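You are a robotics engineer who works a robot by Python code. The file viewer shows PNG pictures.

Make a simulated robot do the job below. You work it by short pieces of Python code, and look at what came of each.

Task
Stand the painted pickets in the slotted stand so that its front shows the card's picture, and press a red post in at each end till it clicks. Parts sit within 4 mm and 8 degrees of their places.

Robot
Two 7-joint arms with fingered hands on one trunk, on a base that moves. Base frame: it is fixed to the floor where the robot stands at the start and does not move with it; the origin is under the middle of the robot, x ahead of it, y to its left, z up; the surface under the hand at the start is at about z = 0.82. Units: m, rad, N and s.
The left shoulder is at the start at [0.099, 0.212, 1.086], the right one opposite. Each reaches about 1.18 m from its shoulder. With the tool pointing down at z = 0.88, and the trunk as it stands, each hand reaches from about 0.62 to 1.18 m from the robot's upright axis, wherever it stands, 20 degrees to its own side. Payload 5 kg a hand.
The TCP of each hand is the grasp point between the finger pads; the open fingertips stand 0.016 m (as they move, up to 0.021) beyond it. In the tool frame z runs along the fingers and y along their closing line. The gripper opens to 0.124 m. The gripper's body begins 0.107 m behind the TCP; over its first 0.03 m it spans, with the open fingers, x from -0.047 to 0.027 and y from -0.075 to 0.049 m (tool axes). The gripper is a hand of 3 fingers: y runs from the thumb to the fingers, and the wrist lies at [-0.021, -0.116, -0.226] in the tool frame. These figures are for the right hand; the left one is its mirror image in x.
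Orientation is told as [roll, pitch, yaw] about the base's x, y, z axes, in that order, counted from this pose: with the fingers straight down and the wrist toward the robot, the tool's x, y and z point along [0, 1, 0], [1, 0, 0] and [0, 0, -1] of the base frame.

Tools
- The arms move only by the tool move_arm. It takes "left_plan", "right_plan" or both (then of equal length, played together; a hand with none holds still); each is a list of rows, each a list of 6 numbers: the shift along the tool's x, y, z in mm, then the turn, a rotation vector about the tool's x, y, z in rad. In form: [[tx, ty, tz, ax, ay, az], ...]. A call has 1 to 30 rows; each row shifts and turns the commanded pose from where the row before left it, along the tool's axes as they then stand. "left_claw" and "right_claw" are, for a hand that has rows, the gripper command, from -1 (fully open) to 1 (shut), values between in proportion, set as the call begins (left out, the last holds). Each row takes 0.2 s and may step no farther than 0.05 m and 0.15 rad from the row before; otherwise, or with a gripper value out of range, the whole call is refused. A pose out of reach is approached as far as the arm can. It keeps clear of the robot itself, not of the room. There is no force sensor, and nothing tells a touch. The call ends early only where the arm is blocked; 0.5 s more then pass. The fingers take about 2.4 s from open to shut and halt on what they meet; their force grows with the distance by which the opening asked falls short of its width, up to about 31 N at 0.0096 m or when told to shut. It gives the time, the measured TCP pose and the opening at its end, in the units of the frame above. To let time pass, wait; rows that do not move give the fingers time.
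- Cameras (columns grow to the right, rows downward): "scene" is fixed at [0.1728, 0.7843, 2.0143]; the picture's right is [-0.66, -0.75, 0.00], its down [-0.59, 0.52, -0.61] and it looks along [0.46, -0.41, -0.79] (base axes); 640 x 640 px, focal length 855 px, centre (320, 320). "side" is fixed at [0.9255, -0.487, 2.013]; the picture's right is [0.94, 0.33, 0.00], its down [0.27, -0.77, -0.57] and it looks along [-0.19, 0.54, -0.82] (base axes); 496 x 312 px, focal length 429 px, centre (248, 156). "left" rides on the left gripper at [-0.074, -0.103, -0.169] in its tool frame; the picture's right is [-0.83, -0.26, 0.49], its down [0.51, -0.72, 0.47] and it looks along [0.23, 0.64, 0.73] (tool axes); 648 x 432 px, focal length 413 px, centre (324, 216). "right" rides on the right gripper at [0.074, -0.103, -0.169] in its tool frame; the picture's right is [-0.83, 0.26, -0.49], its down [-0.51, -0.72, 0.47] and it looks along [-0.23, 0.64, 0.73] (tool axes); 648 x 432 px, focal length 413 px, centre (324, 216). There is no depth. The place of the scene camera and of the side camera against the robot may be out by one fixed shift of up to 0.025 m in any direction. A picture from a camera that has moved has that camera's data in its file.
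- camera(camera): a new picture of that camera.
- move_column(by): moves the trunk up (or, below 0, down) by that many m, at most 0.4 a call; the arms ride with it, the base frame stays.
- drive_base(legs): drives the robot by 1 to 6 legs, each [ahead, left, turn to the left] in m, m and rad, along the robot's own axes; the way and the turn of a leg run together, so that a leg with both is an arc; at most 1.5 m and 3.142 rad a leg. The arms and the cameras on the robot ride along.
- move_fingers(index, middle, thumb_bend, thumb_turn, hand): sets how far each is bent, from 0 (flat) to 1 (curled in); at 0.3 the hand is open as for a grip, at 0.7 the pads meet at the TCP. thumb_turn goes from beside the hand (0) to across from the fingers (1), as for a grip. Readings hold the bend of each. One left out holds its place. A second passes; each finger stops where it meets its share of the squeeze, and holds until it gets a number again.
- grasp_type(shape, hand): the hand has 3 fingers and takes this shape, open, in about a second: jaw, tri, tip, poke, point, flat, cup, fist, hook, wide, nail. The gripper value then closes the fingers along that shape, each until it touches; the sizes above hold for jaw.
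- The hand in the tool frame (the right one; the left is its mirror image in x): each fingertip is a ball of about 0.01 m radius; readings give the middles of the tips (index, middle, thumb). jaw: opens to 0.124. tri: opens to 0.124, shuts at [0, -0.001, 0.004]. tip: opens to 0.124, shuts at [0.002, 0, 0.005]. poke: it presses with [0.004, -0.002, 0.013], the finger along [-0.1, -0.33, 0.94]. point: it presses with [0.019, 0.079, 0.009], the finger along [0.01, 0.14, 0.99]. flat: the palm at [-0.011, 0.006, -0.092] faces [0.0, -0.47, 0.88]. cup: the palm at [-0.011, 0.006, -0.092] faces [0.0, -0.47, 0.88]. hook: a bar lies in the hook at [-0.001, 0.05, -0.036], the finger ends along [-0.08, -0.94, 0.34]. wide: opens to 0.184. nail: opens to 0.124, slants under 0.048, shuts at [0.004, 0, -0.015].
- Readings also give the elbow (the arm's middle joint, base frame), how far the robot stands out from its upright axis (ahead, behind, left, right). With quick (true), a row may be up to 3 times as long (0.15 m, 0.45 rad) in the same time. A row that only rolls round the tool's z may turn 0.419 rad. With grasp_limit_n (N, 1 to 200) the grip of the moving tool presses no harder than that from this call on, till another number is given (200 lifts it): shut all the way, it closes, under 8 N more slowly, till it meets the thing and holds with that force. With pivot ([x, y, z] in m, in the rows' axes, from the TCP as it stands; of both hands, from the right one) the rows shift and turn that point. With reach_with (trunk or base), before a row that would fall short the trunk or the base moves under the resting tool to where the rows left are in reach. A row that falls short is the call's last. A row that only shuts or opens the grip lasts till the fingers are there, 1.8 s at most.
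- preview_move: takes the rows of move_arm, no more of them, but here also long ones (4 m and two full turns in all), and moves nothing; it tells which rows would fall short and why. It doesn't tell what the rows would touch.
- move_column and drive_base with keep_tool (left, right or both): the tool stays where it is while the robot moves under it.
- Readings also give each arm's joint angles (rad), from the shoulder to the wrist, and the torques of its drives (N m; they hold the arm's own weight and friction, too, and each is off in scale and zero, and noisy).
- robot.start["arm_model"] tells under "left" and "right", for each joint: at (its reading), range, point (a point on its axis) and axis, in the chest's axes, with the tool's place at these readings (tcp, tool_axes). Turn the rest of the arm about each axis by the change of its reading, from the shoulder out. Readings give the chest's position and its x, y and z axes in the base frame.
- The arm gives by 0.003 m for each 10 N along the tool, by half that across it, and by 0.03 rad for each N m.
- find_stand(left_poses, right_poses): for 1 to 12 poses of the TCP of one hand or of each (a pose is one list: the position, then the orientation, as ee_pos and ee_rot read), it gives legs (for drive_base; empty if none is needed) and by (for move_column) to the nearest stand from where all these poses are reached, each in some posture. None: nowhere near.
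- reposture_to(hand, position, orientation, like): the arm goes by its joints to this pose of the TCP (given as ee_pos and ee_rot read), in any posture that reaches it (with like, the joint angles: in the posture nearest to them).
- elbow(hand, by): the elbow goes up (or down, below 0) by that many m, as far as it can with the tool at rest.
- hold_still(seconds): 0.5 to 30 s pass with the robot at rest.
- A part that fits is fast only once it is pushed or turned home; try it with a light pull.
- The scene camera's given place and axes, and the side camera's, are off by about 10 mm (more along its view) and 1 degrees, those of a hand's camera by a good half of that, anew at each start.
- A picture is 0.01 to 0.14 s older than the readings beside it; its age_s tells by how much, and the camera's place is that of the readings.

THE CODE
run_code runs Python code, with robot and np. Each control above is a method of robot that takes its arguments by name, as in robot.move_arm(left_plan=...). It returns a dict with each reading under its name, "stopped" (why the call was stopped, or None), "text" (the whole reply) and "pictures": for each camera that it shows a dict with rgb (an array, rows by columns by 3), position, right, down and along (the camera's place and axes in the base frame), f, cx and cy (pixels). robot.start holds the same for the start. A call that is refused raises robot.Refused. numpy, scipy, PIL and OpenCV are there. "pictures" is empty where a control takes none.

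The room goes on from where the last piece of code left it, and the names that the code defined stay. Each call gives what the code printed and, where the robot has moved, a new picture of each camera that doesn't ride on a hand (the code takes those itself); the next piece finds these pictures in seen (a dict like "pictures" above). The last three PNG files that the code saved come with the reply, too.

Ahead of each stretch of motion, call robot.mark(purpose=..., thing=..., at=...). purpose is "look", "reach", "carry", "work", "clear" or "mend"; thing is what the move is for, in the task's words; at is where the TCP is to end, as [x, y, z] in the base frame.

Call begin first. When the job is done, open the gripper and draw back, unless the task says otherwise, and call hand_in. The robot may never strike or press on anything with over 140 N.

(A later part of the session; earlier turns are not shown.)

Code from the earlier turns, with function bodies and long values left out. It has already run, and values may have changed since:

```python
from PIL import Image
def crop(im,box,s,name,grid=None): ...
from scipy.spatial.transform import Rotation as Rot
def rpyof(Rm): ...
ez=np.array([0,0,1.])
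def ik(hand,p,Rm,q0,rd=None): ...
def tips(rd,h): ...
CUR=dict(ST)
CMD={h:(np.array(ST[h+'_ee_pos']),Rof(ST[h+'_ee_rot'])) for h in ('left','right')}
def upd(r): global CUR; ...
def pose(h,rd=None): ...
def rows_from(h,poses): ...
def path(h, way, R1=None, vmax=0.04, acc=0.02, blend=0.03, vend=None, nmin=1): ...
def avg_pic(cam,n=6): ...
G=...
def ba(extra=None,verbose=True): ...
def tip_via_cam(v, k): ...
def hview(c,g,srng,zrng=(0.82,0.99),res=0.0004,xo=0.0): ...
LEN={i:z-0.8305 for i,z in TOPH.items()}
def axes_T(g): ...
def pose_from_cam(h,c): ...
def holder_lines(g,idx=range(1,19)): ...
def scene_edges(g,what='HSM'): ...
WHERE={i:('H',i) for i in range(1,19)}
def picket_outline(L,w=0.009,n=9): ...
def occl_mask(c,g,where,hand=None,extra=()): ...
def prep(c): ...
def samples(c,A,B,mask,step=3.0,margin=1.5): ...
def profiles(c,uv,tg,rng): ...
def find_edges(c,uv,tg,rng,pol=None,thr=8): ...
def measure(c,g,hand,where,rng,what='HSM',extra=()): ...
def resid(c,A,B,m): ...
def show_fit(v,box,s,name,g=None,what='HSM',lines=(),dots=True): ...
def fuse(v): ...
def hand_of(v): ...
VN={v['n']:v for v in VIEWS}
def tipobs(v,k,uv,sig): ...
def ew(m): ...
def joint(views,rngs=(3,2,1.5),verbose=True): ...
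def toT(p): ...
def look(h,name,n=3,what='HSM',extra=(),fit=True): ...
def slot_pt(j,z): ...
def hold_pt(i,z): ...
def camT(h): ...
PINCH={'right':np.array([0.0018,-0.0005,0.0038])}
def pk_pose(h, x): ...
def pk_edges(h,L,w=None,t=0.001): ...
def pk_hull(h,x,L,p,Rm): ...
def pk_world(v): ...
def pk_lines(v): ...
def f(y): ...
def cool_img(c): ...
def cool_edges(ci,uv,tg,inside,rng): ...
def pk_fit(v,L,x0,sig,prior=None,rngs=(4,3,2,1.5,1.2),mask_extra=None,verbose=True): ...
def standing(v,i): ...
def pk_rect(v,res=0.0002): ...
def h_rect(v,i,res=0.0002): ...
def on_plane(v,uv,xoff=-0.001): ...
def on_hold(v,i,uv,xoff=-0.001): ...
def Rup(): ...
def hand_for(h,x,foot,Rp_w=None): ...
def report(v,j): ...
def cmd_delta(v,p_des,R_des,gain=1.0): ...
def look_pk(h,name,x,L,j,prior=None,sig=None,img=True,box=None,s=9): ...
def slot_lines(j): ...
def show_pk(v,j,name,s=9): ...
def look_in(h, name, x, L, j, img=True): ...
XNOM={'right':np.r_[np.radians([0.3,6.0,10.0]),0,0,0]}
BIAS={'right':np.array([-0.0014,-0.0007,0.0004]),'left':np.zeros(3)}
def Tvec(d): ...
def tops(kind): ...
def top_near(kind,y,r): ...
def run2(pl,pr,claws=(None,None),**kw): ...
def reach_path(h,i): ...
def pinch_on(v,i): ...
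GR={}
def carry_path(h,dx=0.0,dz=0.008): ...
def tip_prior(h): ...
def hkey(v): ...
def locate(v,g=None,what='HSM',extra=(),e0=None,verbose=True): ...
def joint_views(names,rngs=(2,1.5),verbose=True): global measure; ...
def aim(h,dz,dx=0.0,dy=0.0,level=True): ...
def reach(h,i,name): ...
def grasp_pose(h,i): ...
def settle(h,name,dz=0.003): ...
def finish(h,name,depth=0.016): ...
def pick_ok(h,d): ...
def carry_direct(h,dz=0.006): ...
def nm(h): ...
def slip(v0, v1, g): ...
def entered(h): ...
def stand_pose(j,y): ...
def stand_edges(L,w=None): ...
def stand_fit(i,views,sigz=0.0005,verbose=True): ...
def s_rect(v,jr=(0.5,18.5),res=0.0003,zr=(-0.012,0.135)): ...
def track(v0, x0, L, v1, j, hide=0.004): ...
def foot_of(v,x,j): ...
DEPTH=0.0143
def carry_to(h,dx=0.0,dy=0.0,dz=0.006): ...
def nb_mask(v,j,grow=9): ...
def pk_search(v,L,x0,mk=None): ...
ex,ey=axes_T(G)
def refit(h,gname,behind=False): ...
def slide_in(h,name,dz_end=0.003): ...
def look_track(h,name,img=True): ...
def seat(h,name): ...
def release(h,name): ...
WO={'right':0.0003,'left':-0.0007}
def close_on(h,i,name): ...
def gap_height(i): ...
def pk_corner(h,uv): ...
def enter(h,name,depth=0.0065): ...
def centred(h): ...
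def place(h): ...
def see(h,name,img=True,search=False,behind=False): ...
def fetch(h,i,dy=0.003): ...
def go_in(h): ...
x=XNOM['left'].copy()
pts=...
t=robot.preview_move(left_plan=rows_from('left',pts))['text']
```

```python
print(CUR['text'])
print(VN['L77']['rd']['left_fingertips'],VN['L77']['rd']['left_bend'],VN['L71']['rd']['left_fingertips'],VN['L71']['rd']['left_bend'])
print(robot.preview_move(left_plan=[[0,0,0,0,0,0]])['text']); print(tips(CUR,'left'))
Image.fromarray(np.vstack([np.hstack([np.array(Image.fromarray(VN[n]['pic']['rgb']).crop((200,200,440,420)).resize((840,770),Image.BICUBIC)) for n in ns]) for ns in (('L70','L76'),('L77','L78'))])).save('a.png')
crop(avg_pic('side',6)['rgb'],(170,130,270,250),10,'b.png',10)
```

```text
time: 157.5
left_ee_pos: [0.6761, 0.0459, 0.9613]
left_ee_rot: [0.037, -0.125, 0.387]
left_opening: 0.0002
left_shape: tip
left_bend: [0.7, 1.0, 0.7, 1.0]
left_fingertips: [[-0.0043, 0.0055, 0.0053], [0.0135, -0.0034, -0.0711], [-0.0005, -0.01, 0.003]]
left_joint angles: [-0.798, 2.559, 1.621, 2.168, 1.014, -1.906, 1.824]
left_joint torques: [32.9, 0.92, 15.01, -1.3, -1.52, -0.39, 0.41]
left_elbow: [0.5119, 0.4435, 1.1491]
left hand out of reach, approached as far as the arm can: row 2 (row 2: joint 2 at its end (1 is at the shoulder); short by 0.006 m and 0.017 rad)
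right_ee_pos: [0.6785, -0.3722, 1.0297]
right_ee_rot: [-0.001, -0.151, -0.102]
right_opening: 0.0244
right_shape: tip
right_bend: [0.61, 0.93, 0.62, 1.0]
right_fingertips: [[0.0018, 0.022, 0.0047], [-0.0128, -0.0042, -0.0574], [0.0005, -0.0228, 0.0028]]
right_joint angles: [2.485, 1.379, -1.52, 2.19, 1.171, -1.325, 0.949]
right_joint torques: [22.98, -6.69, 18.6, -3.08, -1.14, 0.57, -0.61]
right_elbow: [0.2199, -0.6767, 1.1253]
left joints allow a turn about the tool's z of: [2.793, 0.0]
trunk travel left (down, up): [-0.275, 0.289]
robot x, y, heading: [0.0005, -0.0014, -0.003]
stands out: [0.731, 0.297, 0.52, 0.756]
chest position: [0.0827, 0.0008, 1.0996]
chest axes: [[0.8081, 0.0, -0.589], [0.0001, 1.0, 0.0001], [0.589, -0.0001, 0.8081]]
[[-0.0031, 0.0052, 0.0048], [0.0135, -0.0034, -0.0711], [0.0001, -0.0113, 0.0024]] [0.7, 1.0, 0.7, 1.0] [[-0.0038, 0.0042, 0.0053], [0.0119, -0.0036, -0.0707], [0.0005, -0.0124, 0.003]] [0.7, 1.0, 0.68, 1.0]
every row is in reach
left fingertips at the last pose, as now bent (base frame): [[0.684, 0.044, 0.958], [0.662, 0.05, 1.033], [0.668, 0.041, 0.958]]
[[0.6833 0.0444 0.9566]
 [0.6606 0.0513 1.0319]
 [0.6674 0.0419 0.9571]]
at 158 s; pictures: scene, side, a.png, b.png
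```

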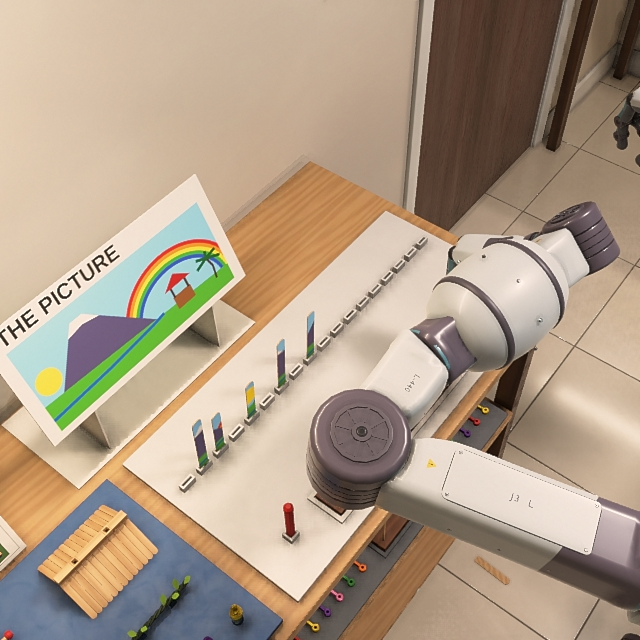

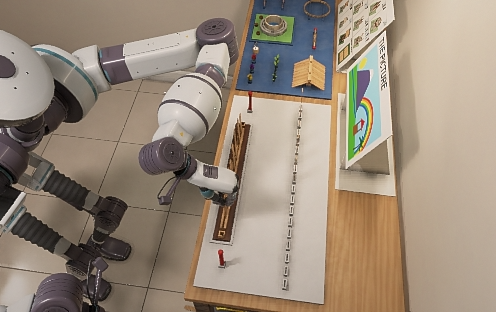

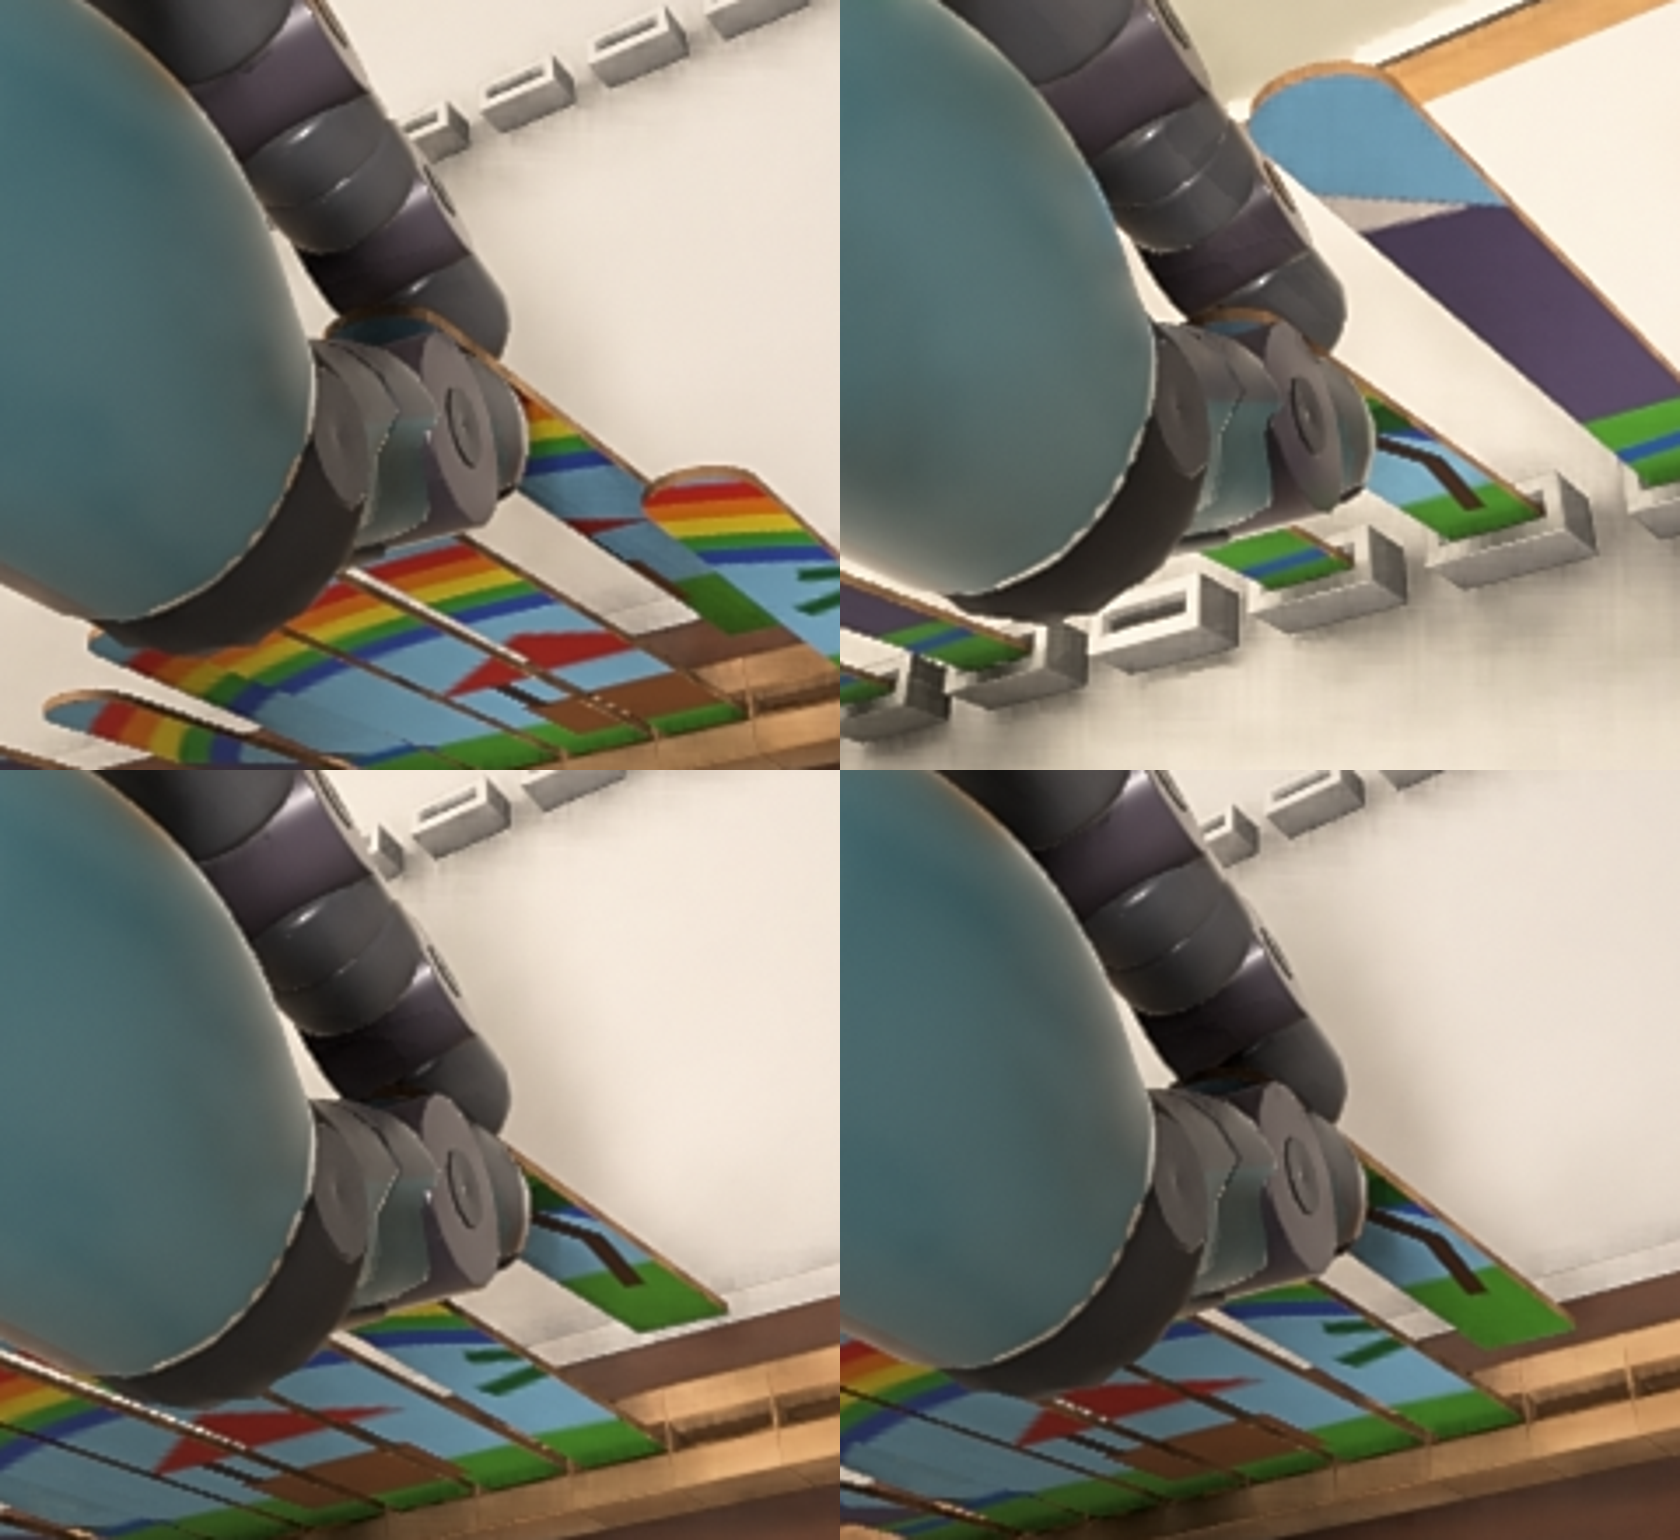

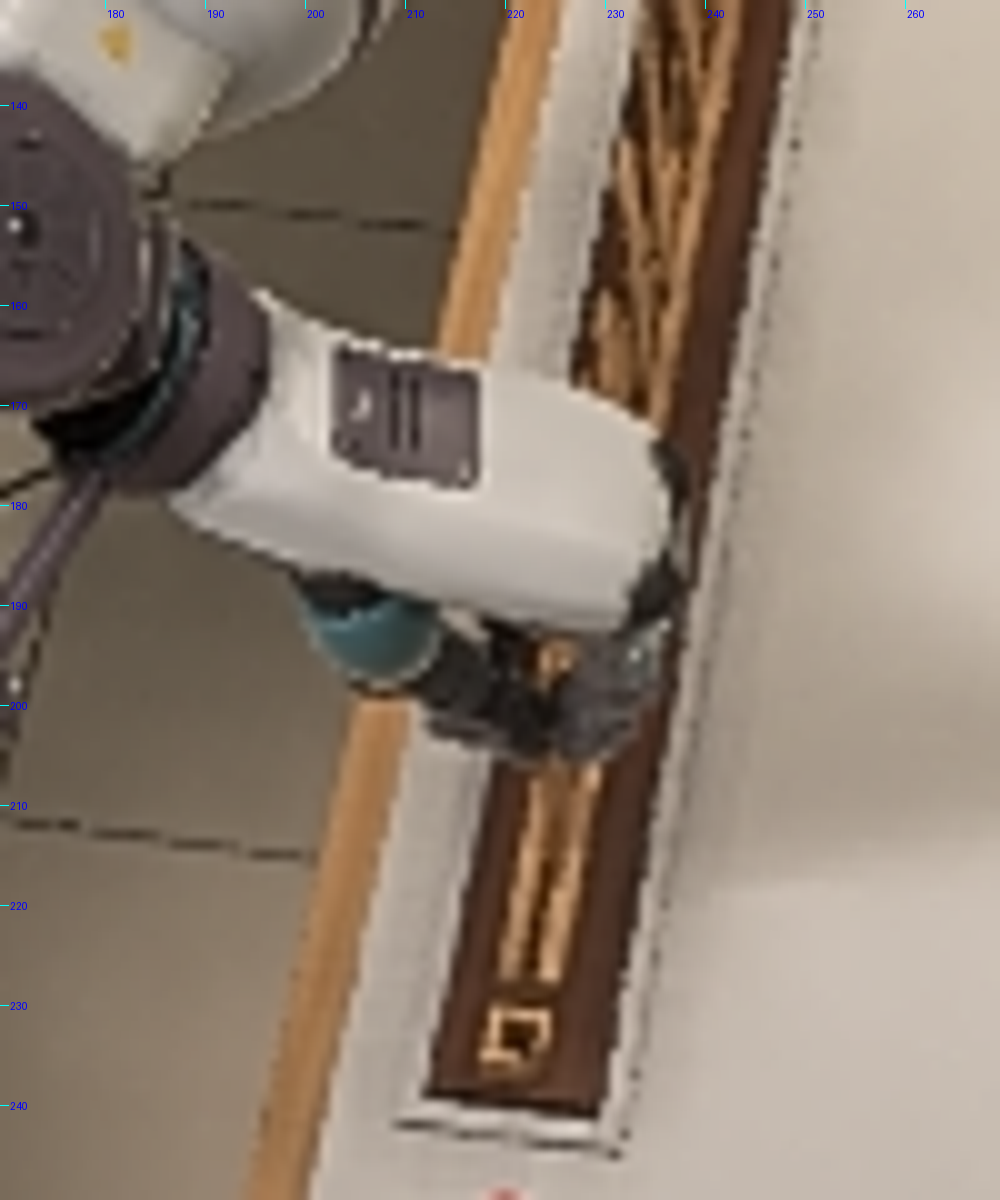

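```python
import inspect
names=['path','rows_from','run','run2','look','locate','hand_of','pk_fit','pk_search','pk_corner','pk_pose','hand_for','report','track','foot_of','see','aim','settle','slide_in','enter','seat','release','place','carry_to','reach','reach_path','close_on','fetch','go_in','pose','upd','tips']
print(G); print(LEN); print(XNOM,PINCH,BIAS,WO)
print({k:v for k,v in CUR.items() if k.startswith('left')})
print(CMD['left'][0],rpyof(CMD['left'][1]))
```

```text
{'X0': np.float64(0.8310464434154979), 'Y0': np.float64(0.2340415044200116), 'th': np.float64(0.18420554434543035), 'zm': np.float64(0.8298203306351806), 'hp': np.float64(0.03794583165132788), 'hl': np.float64(0.01324756306236542), 'hd': np.float64(0.005156194229085231), 'hh': np.float64(0.013433552207544285), 'mx0': np.float64(-0.24925948839890477), 'mx1': np.float64(0.10904802305207827), 'my0': np.float64(-0.35832834328854185), 'my1': np.float64(0.35760867774888794), 'sx': np.float64(-0.19468870736062519), 'sy': np.float64(-1.3156230036473254e-05), 'sth': np.float64(-0.0004233849857274253), 'sp': np.float64(0.020965013450665575), 'rw': np.float64(0.009023985167262856), 'zr': np.float64(0.8570755356799292), 'so': np.float64(0.2066210687712763), 'sh': np.float64(0.00828415453366926), 'zs': np.float64(0.856991059872697), 'bx': np.float64(0.025678551941446397), 'by': np.float64(0.21955709722058572), 'zb': np.float64(0.8391054830675008), 'wx': np.float64(0.03370372985164172), 'wy': np.float64(0.22794000714473192), 'supx': np.float64(0.9589524070682548), 'supy': np.float64(0.34962635057219316), 'supz': np.float64(0.8237541655695862), 'picTLx': np.float64(0.9669369628830385), 'picTLy': np.float64(0.6734440742840334), 'picTLz': np.float64(1.0875123813656664), 'cbFRx': np.float64(0.9600632732668237), 'cbFRy':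 np.float64(0.268839461027138), 'cbFRz': np.float64(0.8231900467377137), 'cardLRx': np.float64(0.9700957608640819), 'cardLRy': np.float64(0.27024915528176224), 'cardLRz': np.float64(0.9430170288232977), 'picLRx': np.float64(0.971833844696063), 'picLRy': np.float64(0.2923780994856794), 'picLRz': np.float64(0.9532079067119624), 'sw': np.float64(0.00269206655938608), 'dv': np.float64(0.0006279917907959758), 'si': np.float64(0.006177159424041963), 'pw': 0.009, 'pt': 0.001, 'mth': 0.0}
{1: 0.11909999999999998, 2: 0.14049999999999996, 3: 0.1099, 4: 0.13790000000000002, 5: 0.10450000000000004, 6: 0.09950000000000003, 7: 0.1351, 8: 0.12449999999999994, 9: 0.12749999999999995, 10: 0.09189999999999998, 11: 0.10050000000000003, 12: 0.09509999999999996, 13: 0.10650000000000004, 14: 0.14249999999999996, 15: 0.11249999999999993, 16: 0.11549999999999994, 17: 0.12949999999999995, 18: 0.12149999999999994}
{'right': array([0.0105, 0.0977, 0.2042, 0.    , 0.    , 0.    ]), 'left': array([-0.0349,  0.1309, -0.1955,  0.    ,  0.    ,  0.    ])} {'right': array([0.0003, 0.0017, 0.0038]), 'left': array([-0.0012,  0.0028,  0.0038])} {'right': array([-0.0009, -0.002 ,  0.    ]), 'left': array([ 0.001 ,  0.0012, -0.0004])} {'right': 0.0003, 'left': -0.0012}
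{'left_ee_pos': [0.6761, 0.0459, 0.9613], 'left_ee_rot': [0.037, -0.125, 0.387], 'left_opening': 0.0002, 'left_shape': 'tip', 'left_bend': [0.7, 1.0, 0.7, 1.0], 'left_fingertips': [[-0.0043, 0.0055, 0.0053], [0.0135, -0.0034, -0.0711], [-0.0005, -0.01, 0.003]], 'left_joint angles': [-0.798, 2.559, 1.621, 2.168, 1.014, -1.906, 1.824], 'left_joint torques': [32.9, 0.92, 15.01, -1.3, -1.52, -0.39, 0.41], 'left_elbow': [0.5119, 0.4435, 1.1491], "left joints allow a turn about the tool's z of": [2.793, 0.0], 'left hand out of reach, approached as far as the arm can': 'row 2 (row 2: joint 2 at its end (1 is at the shoulder); short by 0.006 m and 0.017 rad)'}
[0.6663 0.0396 0.9496] [ 0.0585 -0.123   0.3818]
at 158 s; pictures: none, as the robot has not moved
```

```python
h='left'
CMD[h]=pose(h)
g=GR[h]
v=see(h,nm(h),search=True,behind=False)
print(v['n'])
crop(v['pic']['rgb'],(300,250,480,410),6,'b.png',10)
```

```text
picket: turn deg [ -4.09   9.35 -12.45] pinch mm [ 1.79 -2.54 85.06] {'far_f': (45, 0.01), 'foot': (11, 0.01), 'near_f': (69, 0.01)} mad 0.14
L79 n 588 mad 0.15 e [-0.9 -0.9 -0.2  0.4  0.3 -0.3]
foot - slot mm [ 5.97  0.04 17.03] lean deg [-1.46  2.31 -0.82] | hand - cmd mm [-0.2 -0.7  1.2] [-0.3 -0.1 -1.8]
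L79
at 158 s; pictures: a.png, b.png
```

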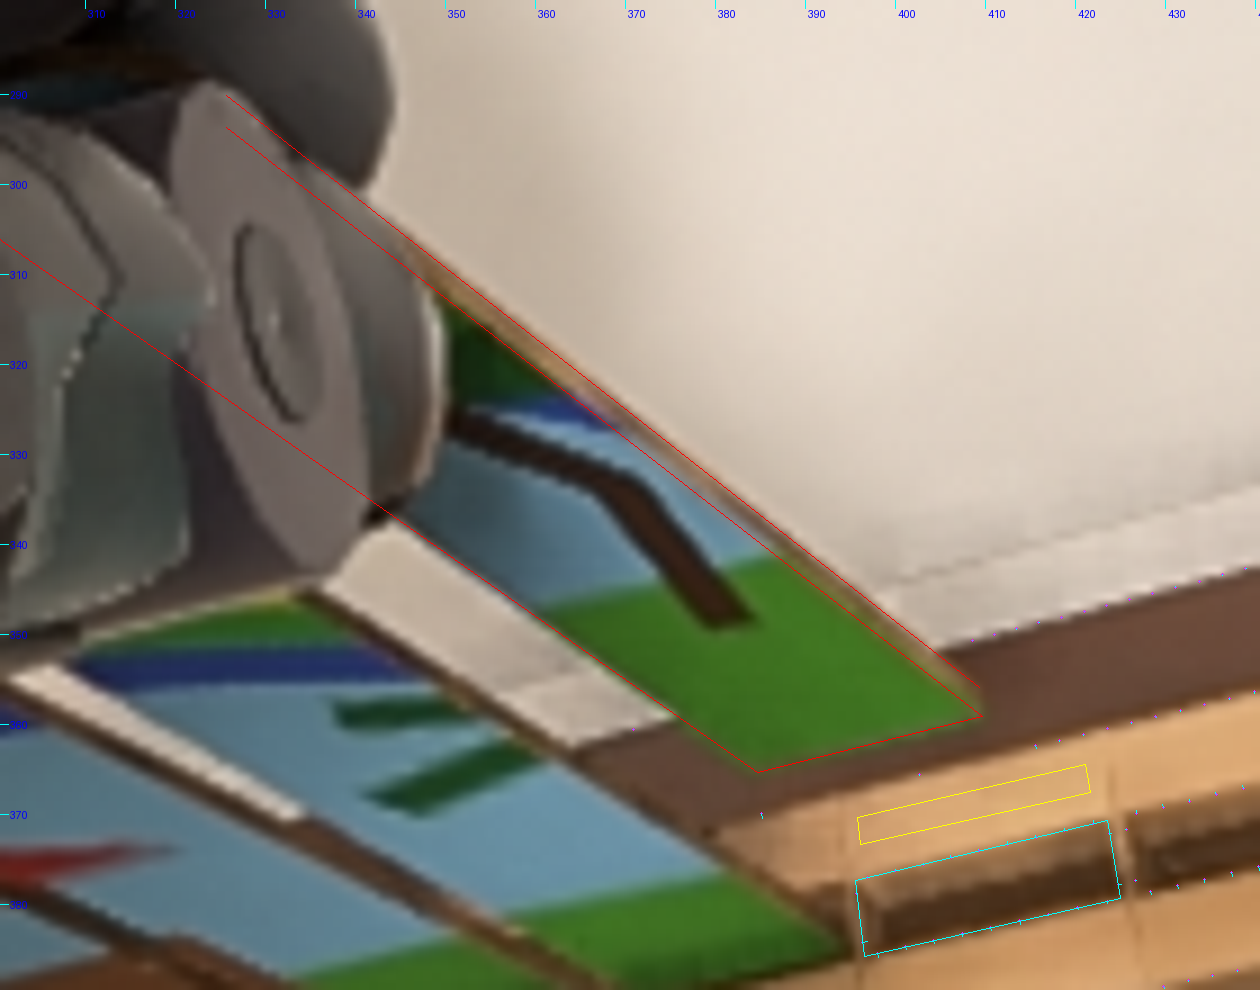

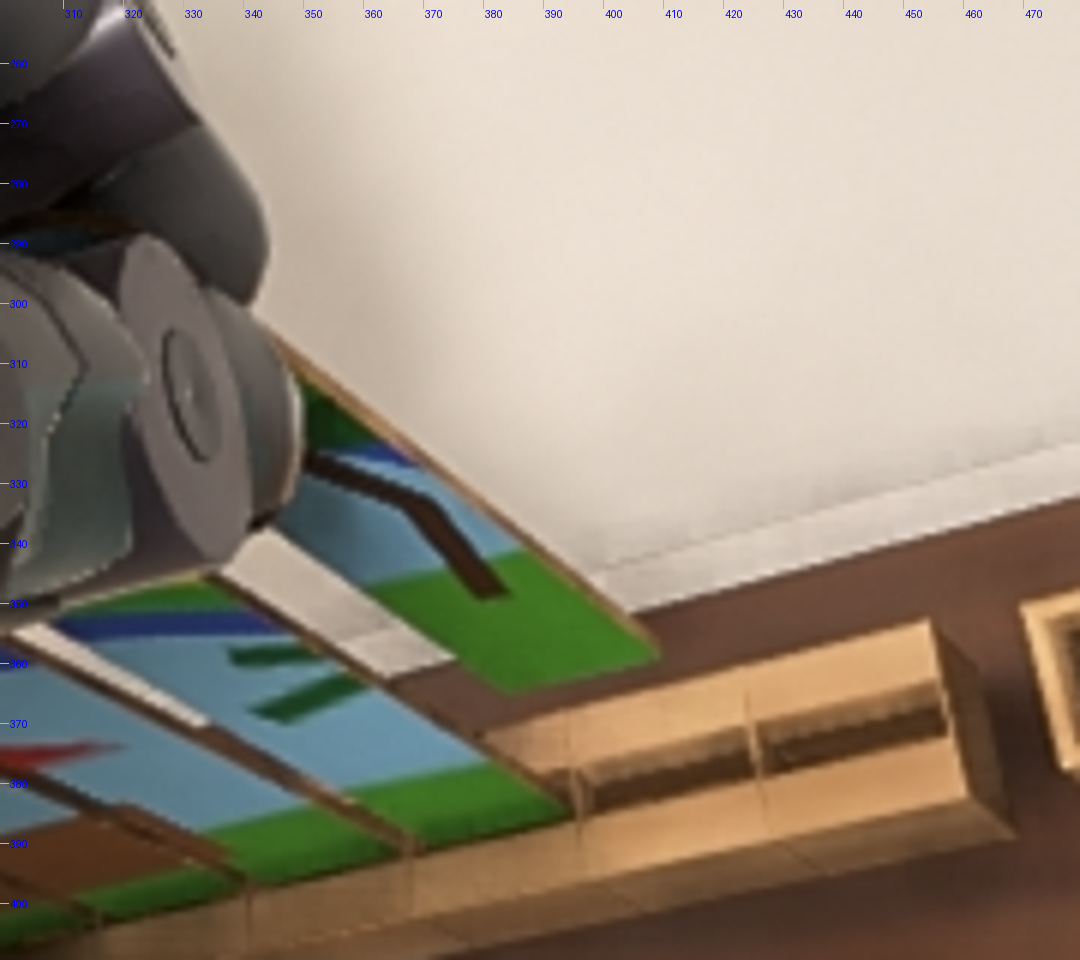

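```python
def plan_to(h,dz,lean=(0,0,0),dx=0,dy=0):
    g=GR[h]; Rp=Rup()@Rot.from_rotvec(np.radians(lean)).as_matrix()
    p_des,R_des=hand_for(h,g['x'],slot_pt(g['j'],G['zr']+dz)+ex*dx+ey*dy,Rp)
    return cmd_delta(g['v'],p_des,R_des)
for lean in [(0,0,0),(-1.46,2.3,-0.8),(-1.46,0,0),(0,2.3,0),(0,0,-3),(0,0,3),(0,-2,0)]:
    ps=[plan_to('left',dz,lean) for dz in (0.010,0.003,-0.0065,-0.0143)]
    t=robot.preview_move(left_plan=rows_from('left',ps))['text']
    q,e=ik('left',*ps[-1],np.array(CUR['left_joint angles']),CUR)
    print(lean,rpyof(ps[-1][1]).round(3),ps[-1][0].round(4),q.round(2),round(e,3),'\n  ',t[:700])
```

```text
(0, 0, 0) [ 0.054 -0.17   0.399] [0.6672 0.0419 0.9299] [-0.83  2.57  1.57  2.22  0.94 -1.93  1.88] 0.676 
   left hand would fall short: row 1 (row 1: joint 2 at its end (1 is at the shoulder); short by 0.012 m and 0.052 rad; another posture of the arm reaches the last pose; with reach_with the robot looks for a place from which the rows are in reach)
left fingertips at the last pose, as now bent (base frame): [[0.675, 0.04, 0.927], [0.65, 0.044, 1.001], [0.659, 0.038, 0.926]]
(-1.46, 2.3, -0.8) [ 0.037 -0.125  0.387] [0.6702 0.0448 0.93  ] [-0.71  2.57  1.45  2.19  1.04 -1.8   1.93] 0.001 
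   every row is in reach
left fingertips at the last pose, as now bent (base frame): [[0.678, 0.043, 0.927], [0.656, 0.049, 1.001], [0.662, 0.04, 0.927]]
(-1.46, 0, 0) [ 0.029 -0.164  0.403] [0.6668 0.0441 0.93  ] [-0.83  2.57  1.57  2.22  0.94 -1.92  1.9 ] 0.113 
   left hand would fall short: row 1 (row 1: joint 2 at its end (1 is at the shoulder); short by 0.009 m and 0.035 rad; another posture of the arm reaches the last pose; with reach_with the robot looks for a place from which the rows are in reach)
left fingertips at the last pose, as now bent (base frame): [[0.675, 0.042, 0.927], [0.65, 0.048, 1.001], [0.658, 0.04, 0.926]]
(0, 2.3, 0) [ 0.062 -0.13   0.398] [0.6707 0.0426 0.9299] [-0.82  2.57  1.57  2.19  0.98 -1.91  1.87] 0.533 
   left hand would fall short: row 1 (row 1: joint 2 at its end (1 is at the shoulder); short by 0.009 m and 0.017 rad; another posture of the arm reaches the last pose; with reach_with the robot looks for a place from which the rows are in reach)
left fingertips at the last pose, as now bent (base frame): [[0.679, 0.041, 0.926], [0.657, 0.045, 1.002], [0.662, 0.038, 0.927]]
(0, 0, -3) [ 0.054 -0.17   0.347] [0.667  0.042  0.9299] [-0.83  2.57  1.57  2.22  0.92 -1.9   1.85] 0.084 
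   left hand would fall short: row 1 (row 1: joint 2 at its end (1 is at the shoulder); short by 0.009 m and 0.052 rad; another posture of the arm reaches the last pose; with reach_with the robot looks for a place from which the rows are in reach)
left fingertips at the last pose, as now bent (base frame): [[0.675, 0.04, 0.927], [0.65, 0.045, 1.001], [0.659, 0.038, 0.926]]
(0, 0, 3) [ 0.054 -0.17   0.451] [0.6673 0.0418 0.9299] [-0.83  2.57  1.57  2.21  0.95 -1.95  1.92] 1.26 
   left hand would fall short: row 1 (row 1: joint 2 at its end (1 is at the shoulder); short by 0.011 m and 0.07 rad; another posture of the arm reaches the last pose; with reach_with the robot looks for a place from which the rows are in reach)
left fingertips at the last pose, as now bent (base frame): [[0.675, 0.04, 0.927], [0.65, 0.043, 1.001], [0.659, 0.037, 0.926]]
(0, -2, 0) [ 0.046 -0.204  0.4  ] [0.6641 0.0413 0.9298] [-0.84  2.57  1.57  2.24  0.9  -1.94  1.9 ] 0.818 
   left hand would fall short: row 1 (row 1: joint 2 at its end (1 is at the shoulder); short by 0.014 m and 0.07 rad; another posture of the arm reaches the last pose; with reach_with the robot looks for a place from which the rows are in reach)
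left fingertips at the last pose, as now bent (base frame): [[0.672, 0.04, 0.927], [0.645, 0.043, 1.0], [0.656, 0.037, 0.926]]
at 158 s; pictures: scene, side
```

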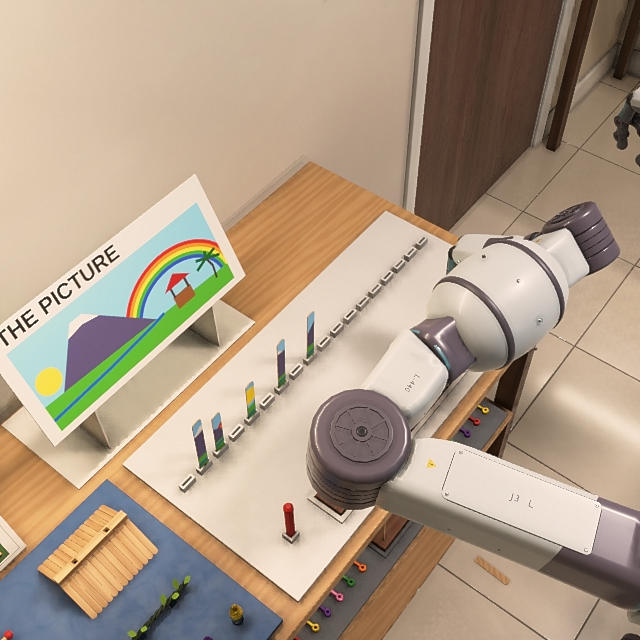

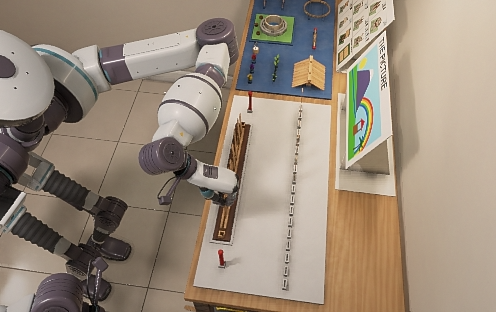

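```python
def run(h,poses,claw=None,show=True,**kw):
    rows=rows_from(h,poses); a={h+'_plan':rows}
    if claw is not None: a[h+'_claw']=claw
    r=upd(robot.move_arm(**a,**kw)); CMD[h]=(np.array(poses[-1][0]),poses[-1][1])
    p,Rm=pose(h); short='out of reach' in r['text']
    if r['stopped'] or show or short:
        print(h,'t',r['time'],'rows',len(rows),'stopped',r['stopped'],'pos',p,'err mm',np.round((p-CMD[h][0])*1000,1),'rot err',np.round(Rot.from_matrix(Rm@CMD[h][1].T).as_rotvec(),4),'open',r[h+'_opening'])
    if r['stopped'] or short:
        print(r['text']); CMD[h]=(p,Rm); raise RuntimeError('move did not finish')
    return r
h='left'; g=GR[h]
pe,_=plan_to(h,-DEPTH,g['a'])
robot.mark(purpose='carry',thing='picket for slot 17',at=[float(q) for q in pe])
p1,R1=aim(h,0.010,dx=0.0005,level=False); p2,_=aim(h,0.003,level=False)
pts=path(h,[p1,p2],R1,vmax=0.011,acc=0.005,vend=0.002,blend=0.004,nmin=3)
print(robot.preview_move(left_plan=rows_from(h,pts))['text'][:100])
run(h,pts); v=see(h,nm(h))
```

```text
every row is in reach
left fingertips at the last pose, as now bent (base frame): [[0.678, 0.043, 0.
left t 158.8 rows 4 stopped None pos [0.6698 0.045  0.9475] err mm [-0.4  0.2  0.2] rot err [ 0. -0. -0.] open 0.0002
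picket: turn deg [ -4.     9.28 -11.72] pinch mm [ 1.83 -2.62 85.06] {'far_f': (46, 0.06), 'foot': (11, 0.06), 'near_f': (67, 0.02)} mad 0.13
L80 n 611 mad 0.18 e [-0.3 -0.  -1.   1.1 -0.4  0.8]
foot - slot mm [-0.5   0.52  3.2 ] lean deg [-1.37  2.24 -0.11] | hand - cmd mm [-0.8 -0.3  1.4] [ 0.4  0.4 -2. ]
at 159 s; pictures: scene, side, a.png
```

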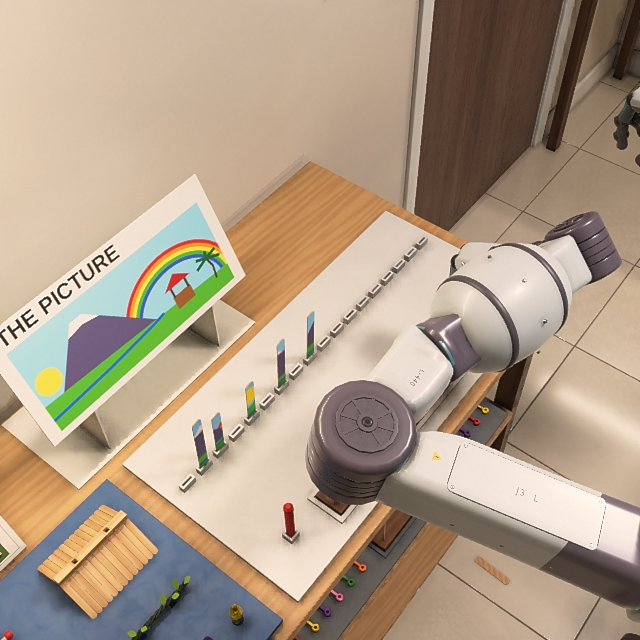

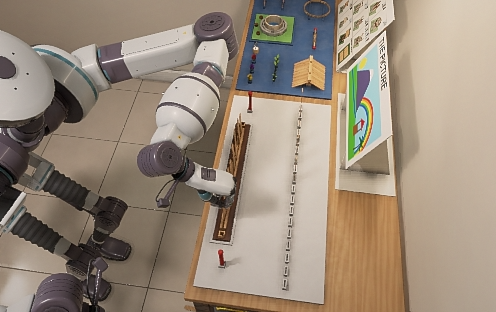

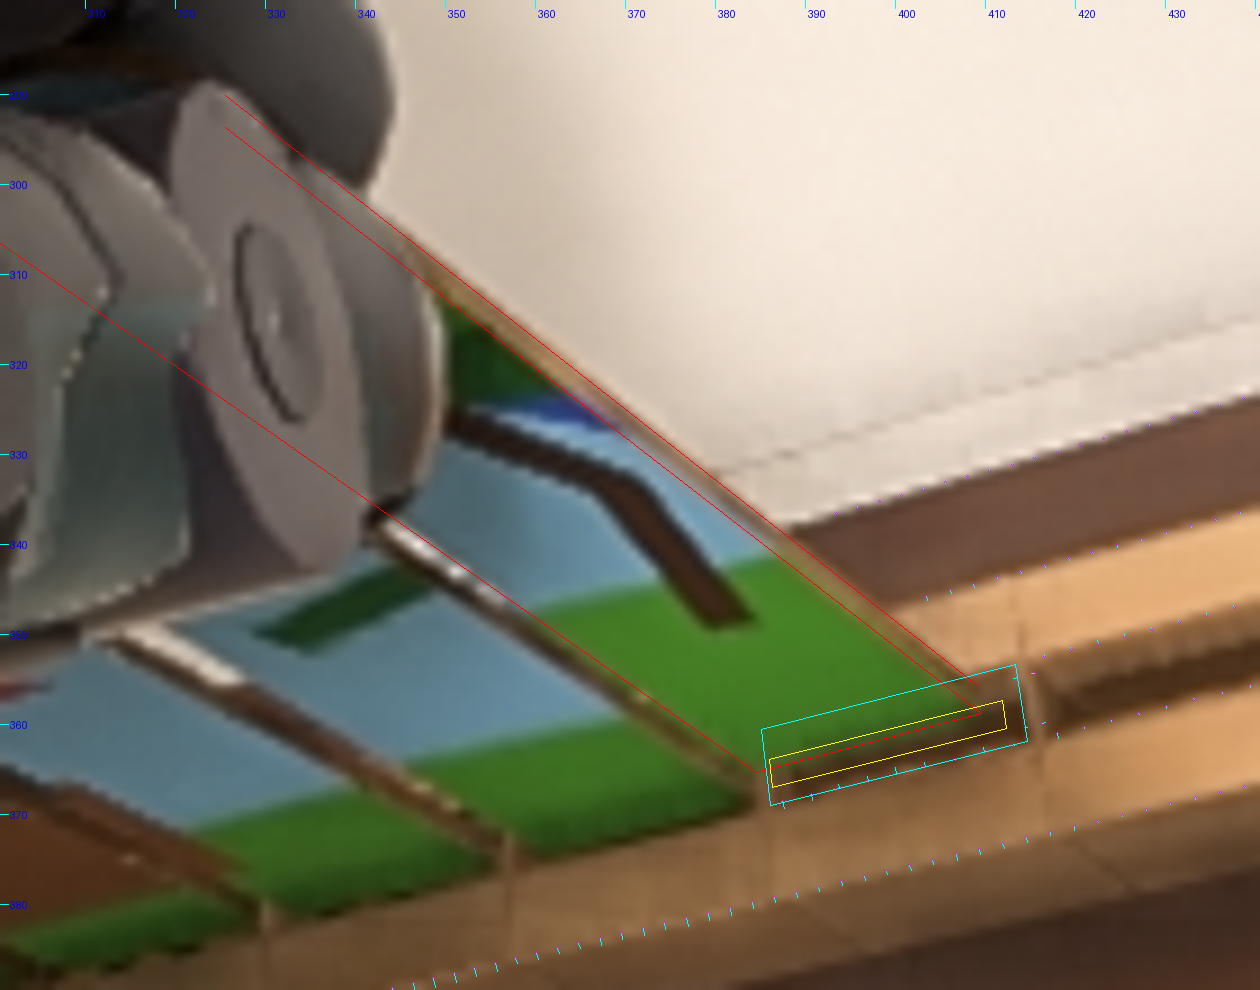

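```python
def enter(h,name,depth=0.0065,lev=2.0):
    g=GR[h]; z=g['d'][2]; z1=max(0.0025,z-0.002); level=np.abs(g['a']).max()>lev
    p1,R1=aim(h,z1,level=level); p2=p1-ez*(z1+depth)
    pts=[(p1,R1),(p1*0.65+p2*0.35,R1),(p2,R1)]
    if level or np.hypot(*g['d'][:2])>0.0015: pts=[(p1,R1),(p1*0.87+p2*0.13,R1)]+pts[1:]
    t=robot.preview_move(**{h+'_plan':rows_from(h,pts)})['text']
    if not t.startswith('every row'): print(t); return False
    run(h,pts,show=False)
    look_track(h,name); return g['d2'][2]<-0.0045 and abs(g['slide'])<0.0015
h='left'
if enter(h,nm(h),lev=4):
    if seat(h,nm(h)): release(h,nm(h)); print('released')
```

```text
L81 foot really at mm [-0.  -0.1 -6.3] unmoved it would be [ 0.2 -0.1 -6.4] slide mm 0.0 hand - cmd [-0.5 -0.4  1.6]
L82 foot really at mm [ -0.3   0.1 -14. ] unmoved it would be [  0.2   0.3 -14.1] slide mm 0.1 hand - cmd [-0.4 -0.   1.8]
L83 n 605 mad 0.17 e [-0.8 -0.4  1.2  0.4  0.2 -0.1]
released
at 163 s; pictures: scene, side, a.png, b.png
```

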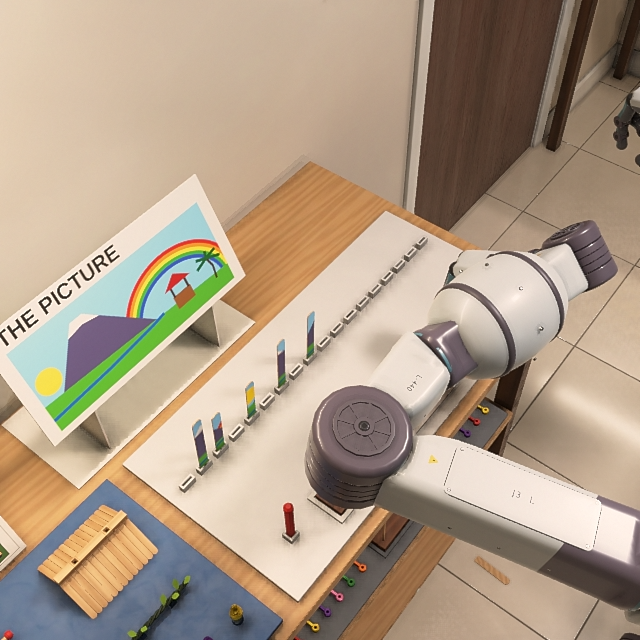

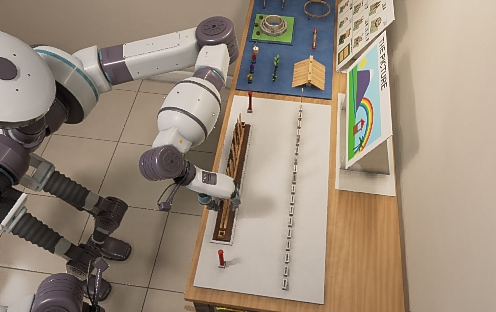

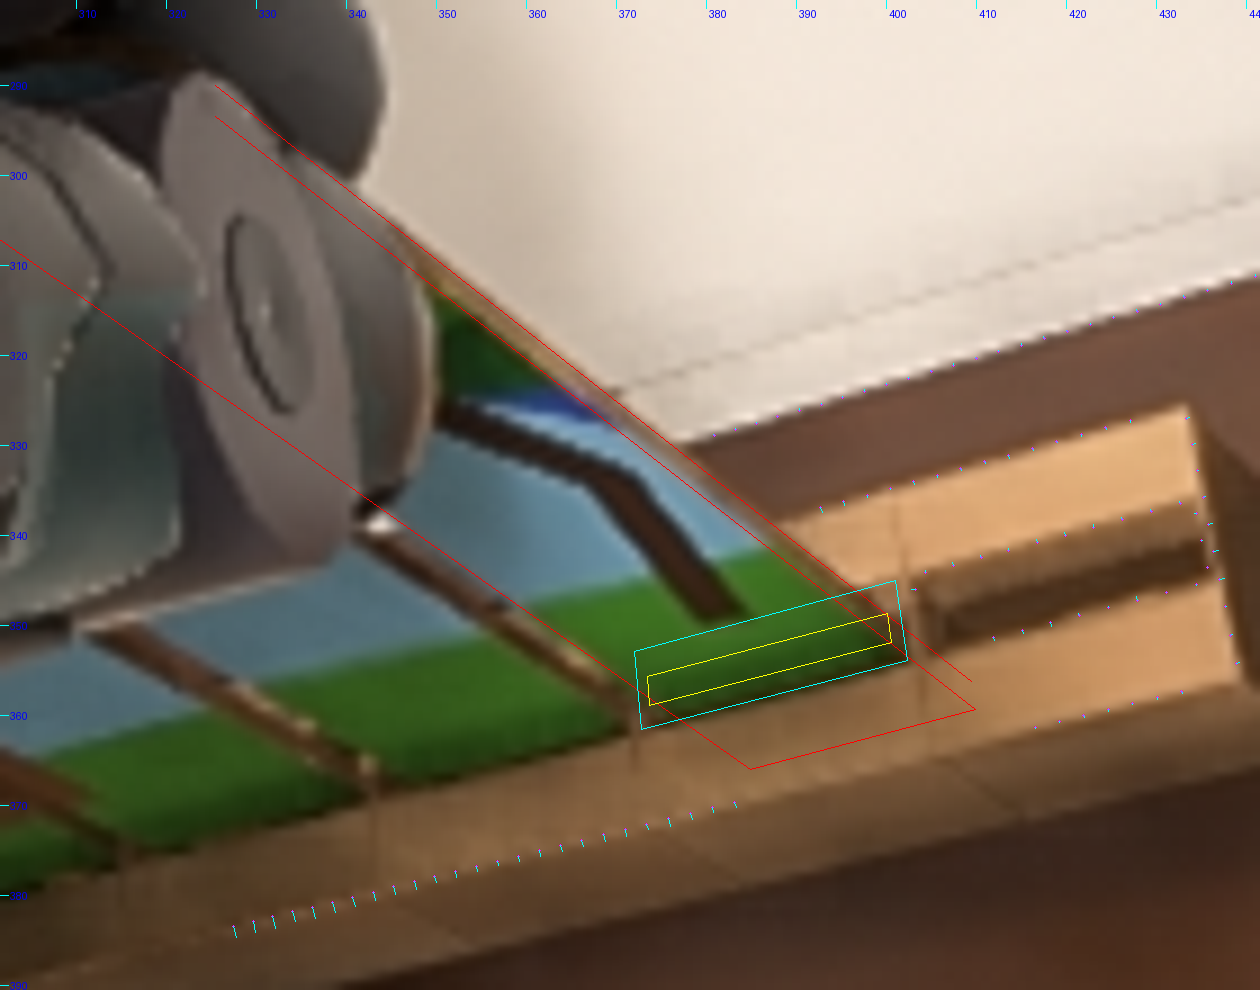

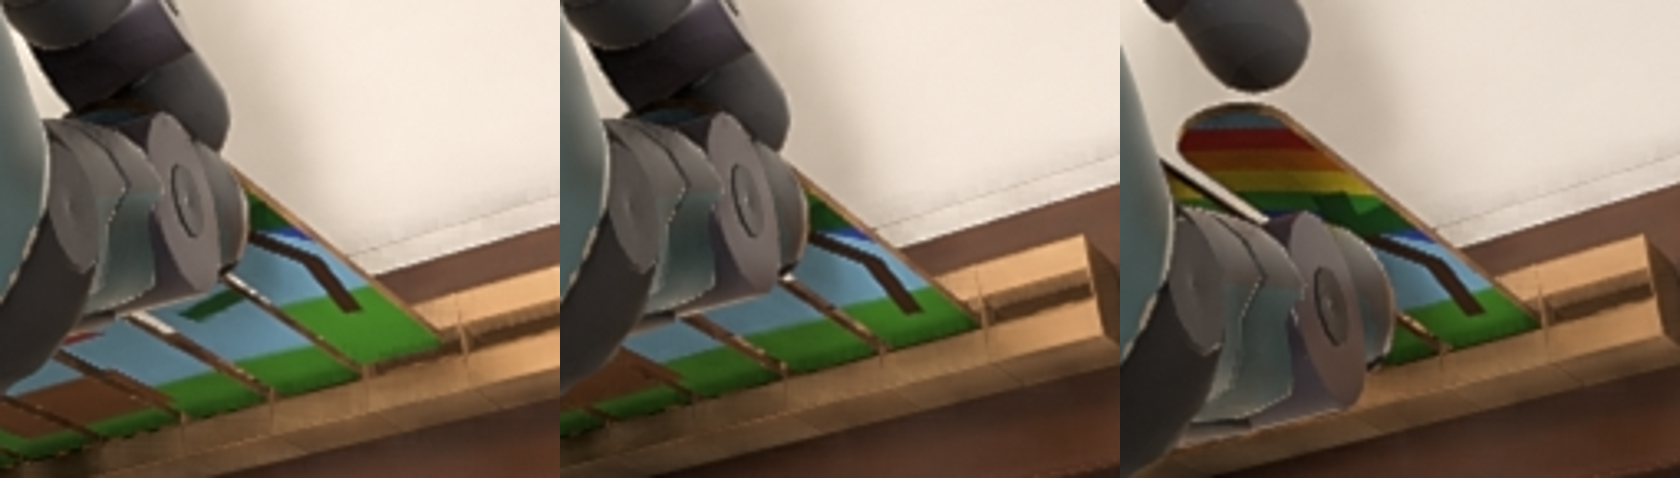

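```python
pts,pg=reach_path('left',3)
for p,Rm in pts: print(toT(p).round(3),rpyof(Rm).round(3))
print(robot.preview_move(left_plan=rows_from('left',pts))['text'])
print(WHERE)
```

```text
[-0.192 -0.157  0.94 ] [ 0.037 -0.125  0.387]
[-0.192 -0.157  0.962] [ 0.036 -0.125  0.386]
[-0.192 -0.157  0.994] [ 0.035 -0.126  0.386]
[-0.183 -0.138  1.018] [ 0.034 -0.127  0.385]
[-0.167 -0.103  1.015] [ 0.033 -0.127  0.385]
[-0.15  -0.068  1.011] [ 0.032 -0.128  0.384]
[-0.134 -0.033  1.008] [ 0.031 -0.128  0.384]
[-0.117  0.002  1.004] [ 0.03  -0.129  0.383]
[-0.101  0.037  1.001] [ 0.029 -0.129  0.382]
[-0.084  0.072  0.998] [ 0.028 -0.13   0.382]
[-0.068  0.107  0.994] [ 0.027 -0.131  0.381]
[-0.052  0.142  0.991] [ 0.026 -0.131  0.381]
[-0.035  0.177  0.987] [ 0.025 -0.132  0.38 ]
[-0.019  0.212  0.984] [ 0.024 -0.132  0.379]
[-0.005  0.242  0.973] [ 0.023 -0.133  0.379]
[-0.003  0.246  0.949] [ 0.023 -0.133  0.378]
[-0.003  0.246  0.934] [ 0.022 -0.133  0.378]
[-0.003  0.246  0.931] [ 0.022 -0.133  0.378]
every row is in reach
left fingertips at the last pose, as now bent (base frame): [[0.806, 0.481, 0.929], [0.769, 0.481, 0.989], [0.763, 0.467, 0.925]]
{1: ('S', 12), 2: ('H', 2), 3: ('H', 3), 4: ('S', 15), 5: ('H', 5), 6: ('S', 17), 7: ('H', 7), 8: ('S', 13), 9: ('H', 9), 10: ('floor', 0), 11: ('S', 10), 12: ('S', 1), 13: ('S', 16), 14: ('S', 6), 15: ('S', 11), 16: ('S', 3), 17: ('S', 14), 18: ('S', 8)}
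at 163 s; pictures: scene, side
```

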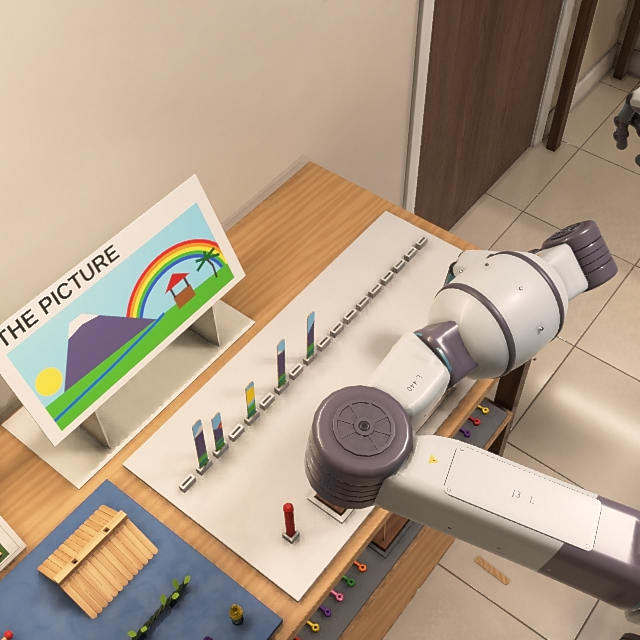

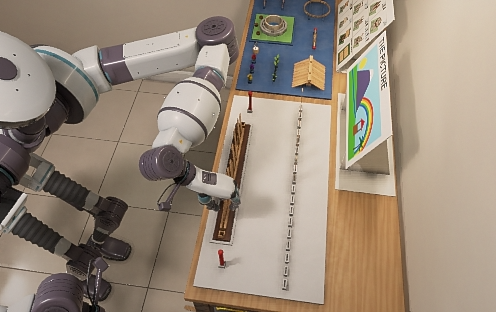

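```python
print(fetch('left',3))
```

```text
L84 n 377 mad 0.10 e [-0.2 -1.  -0.6  1.  -0.1  0.4]
pinch on picket mm [  0.7  -1.1 -12.3] | hand - cmd [0.2 0.1 0.3] [ 3.6  3.4 -3.5]
opening 0.0001 [[-0.0046, 0.0091, 0.0047], [0.0131, -0.0049, -0.0588], [0.0002, -0.0088, 0.0029]]
L85 n 425 mad 0.09 e [-0.1 -0.9 -0.5  0.6 -0.2  0.1]
pinch on picket mm [  0.7  -1.2 -12.2] | hand - cmd [ 0.2 -0.   0.4] [ 3.7  2.6 -2.9]
picket: turn deg [ -4.35   8.2  -11.35] pinch mm [-0.34 -5.08 96.51] {'far_f': (37, -0.01), 'foot': (4, 0.01), 'near_f': (12, -0.2)} mad 0.16
L86 n 676 mad 0.18 e [-0.2 -1.  -0.3  0.4 -1.4 -0.8]
foot - slot mm [ 9.56 -0.3  22.82] lean deg [-2.15  0.5  -0.41] | hand - cmd mm [ 0.7 -0.3  0.9] [ 4.   1.2 -2.1]
True
at 171 s; pictures: scene, side, c.png, a.png
```

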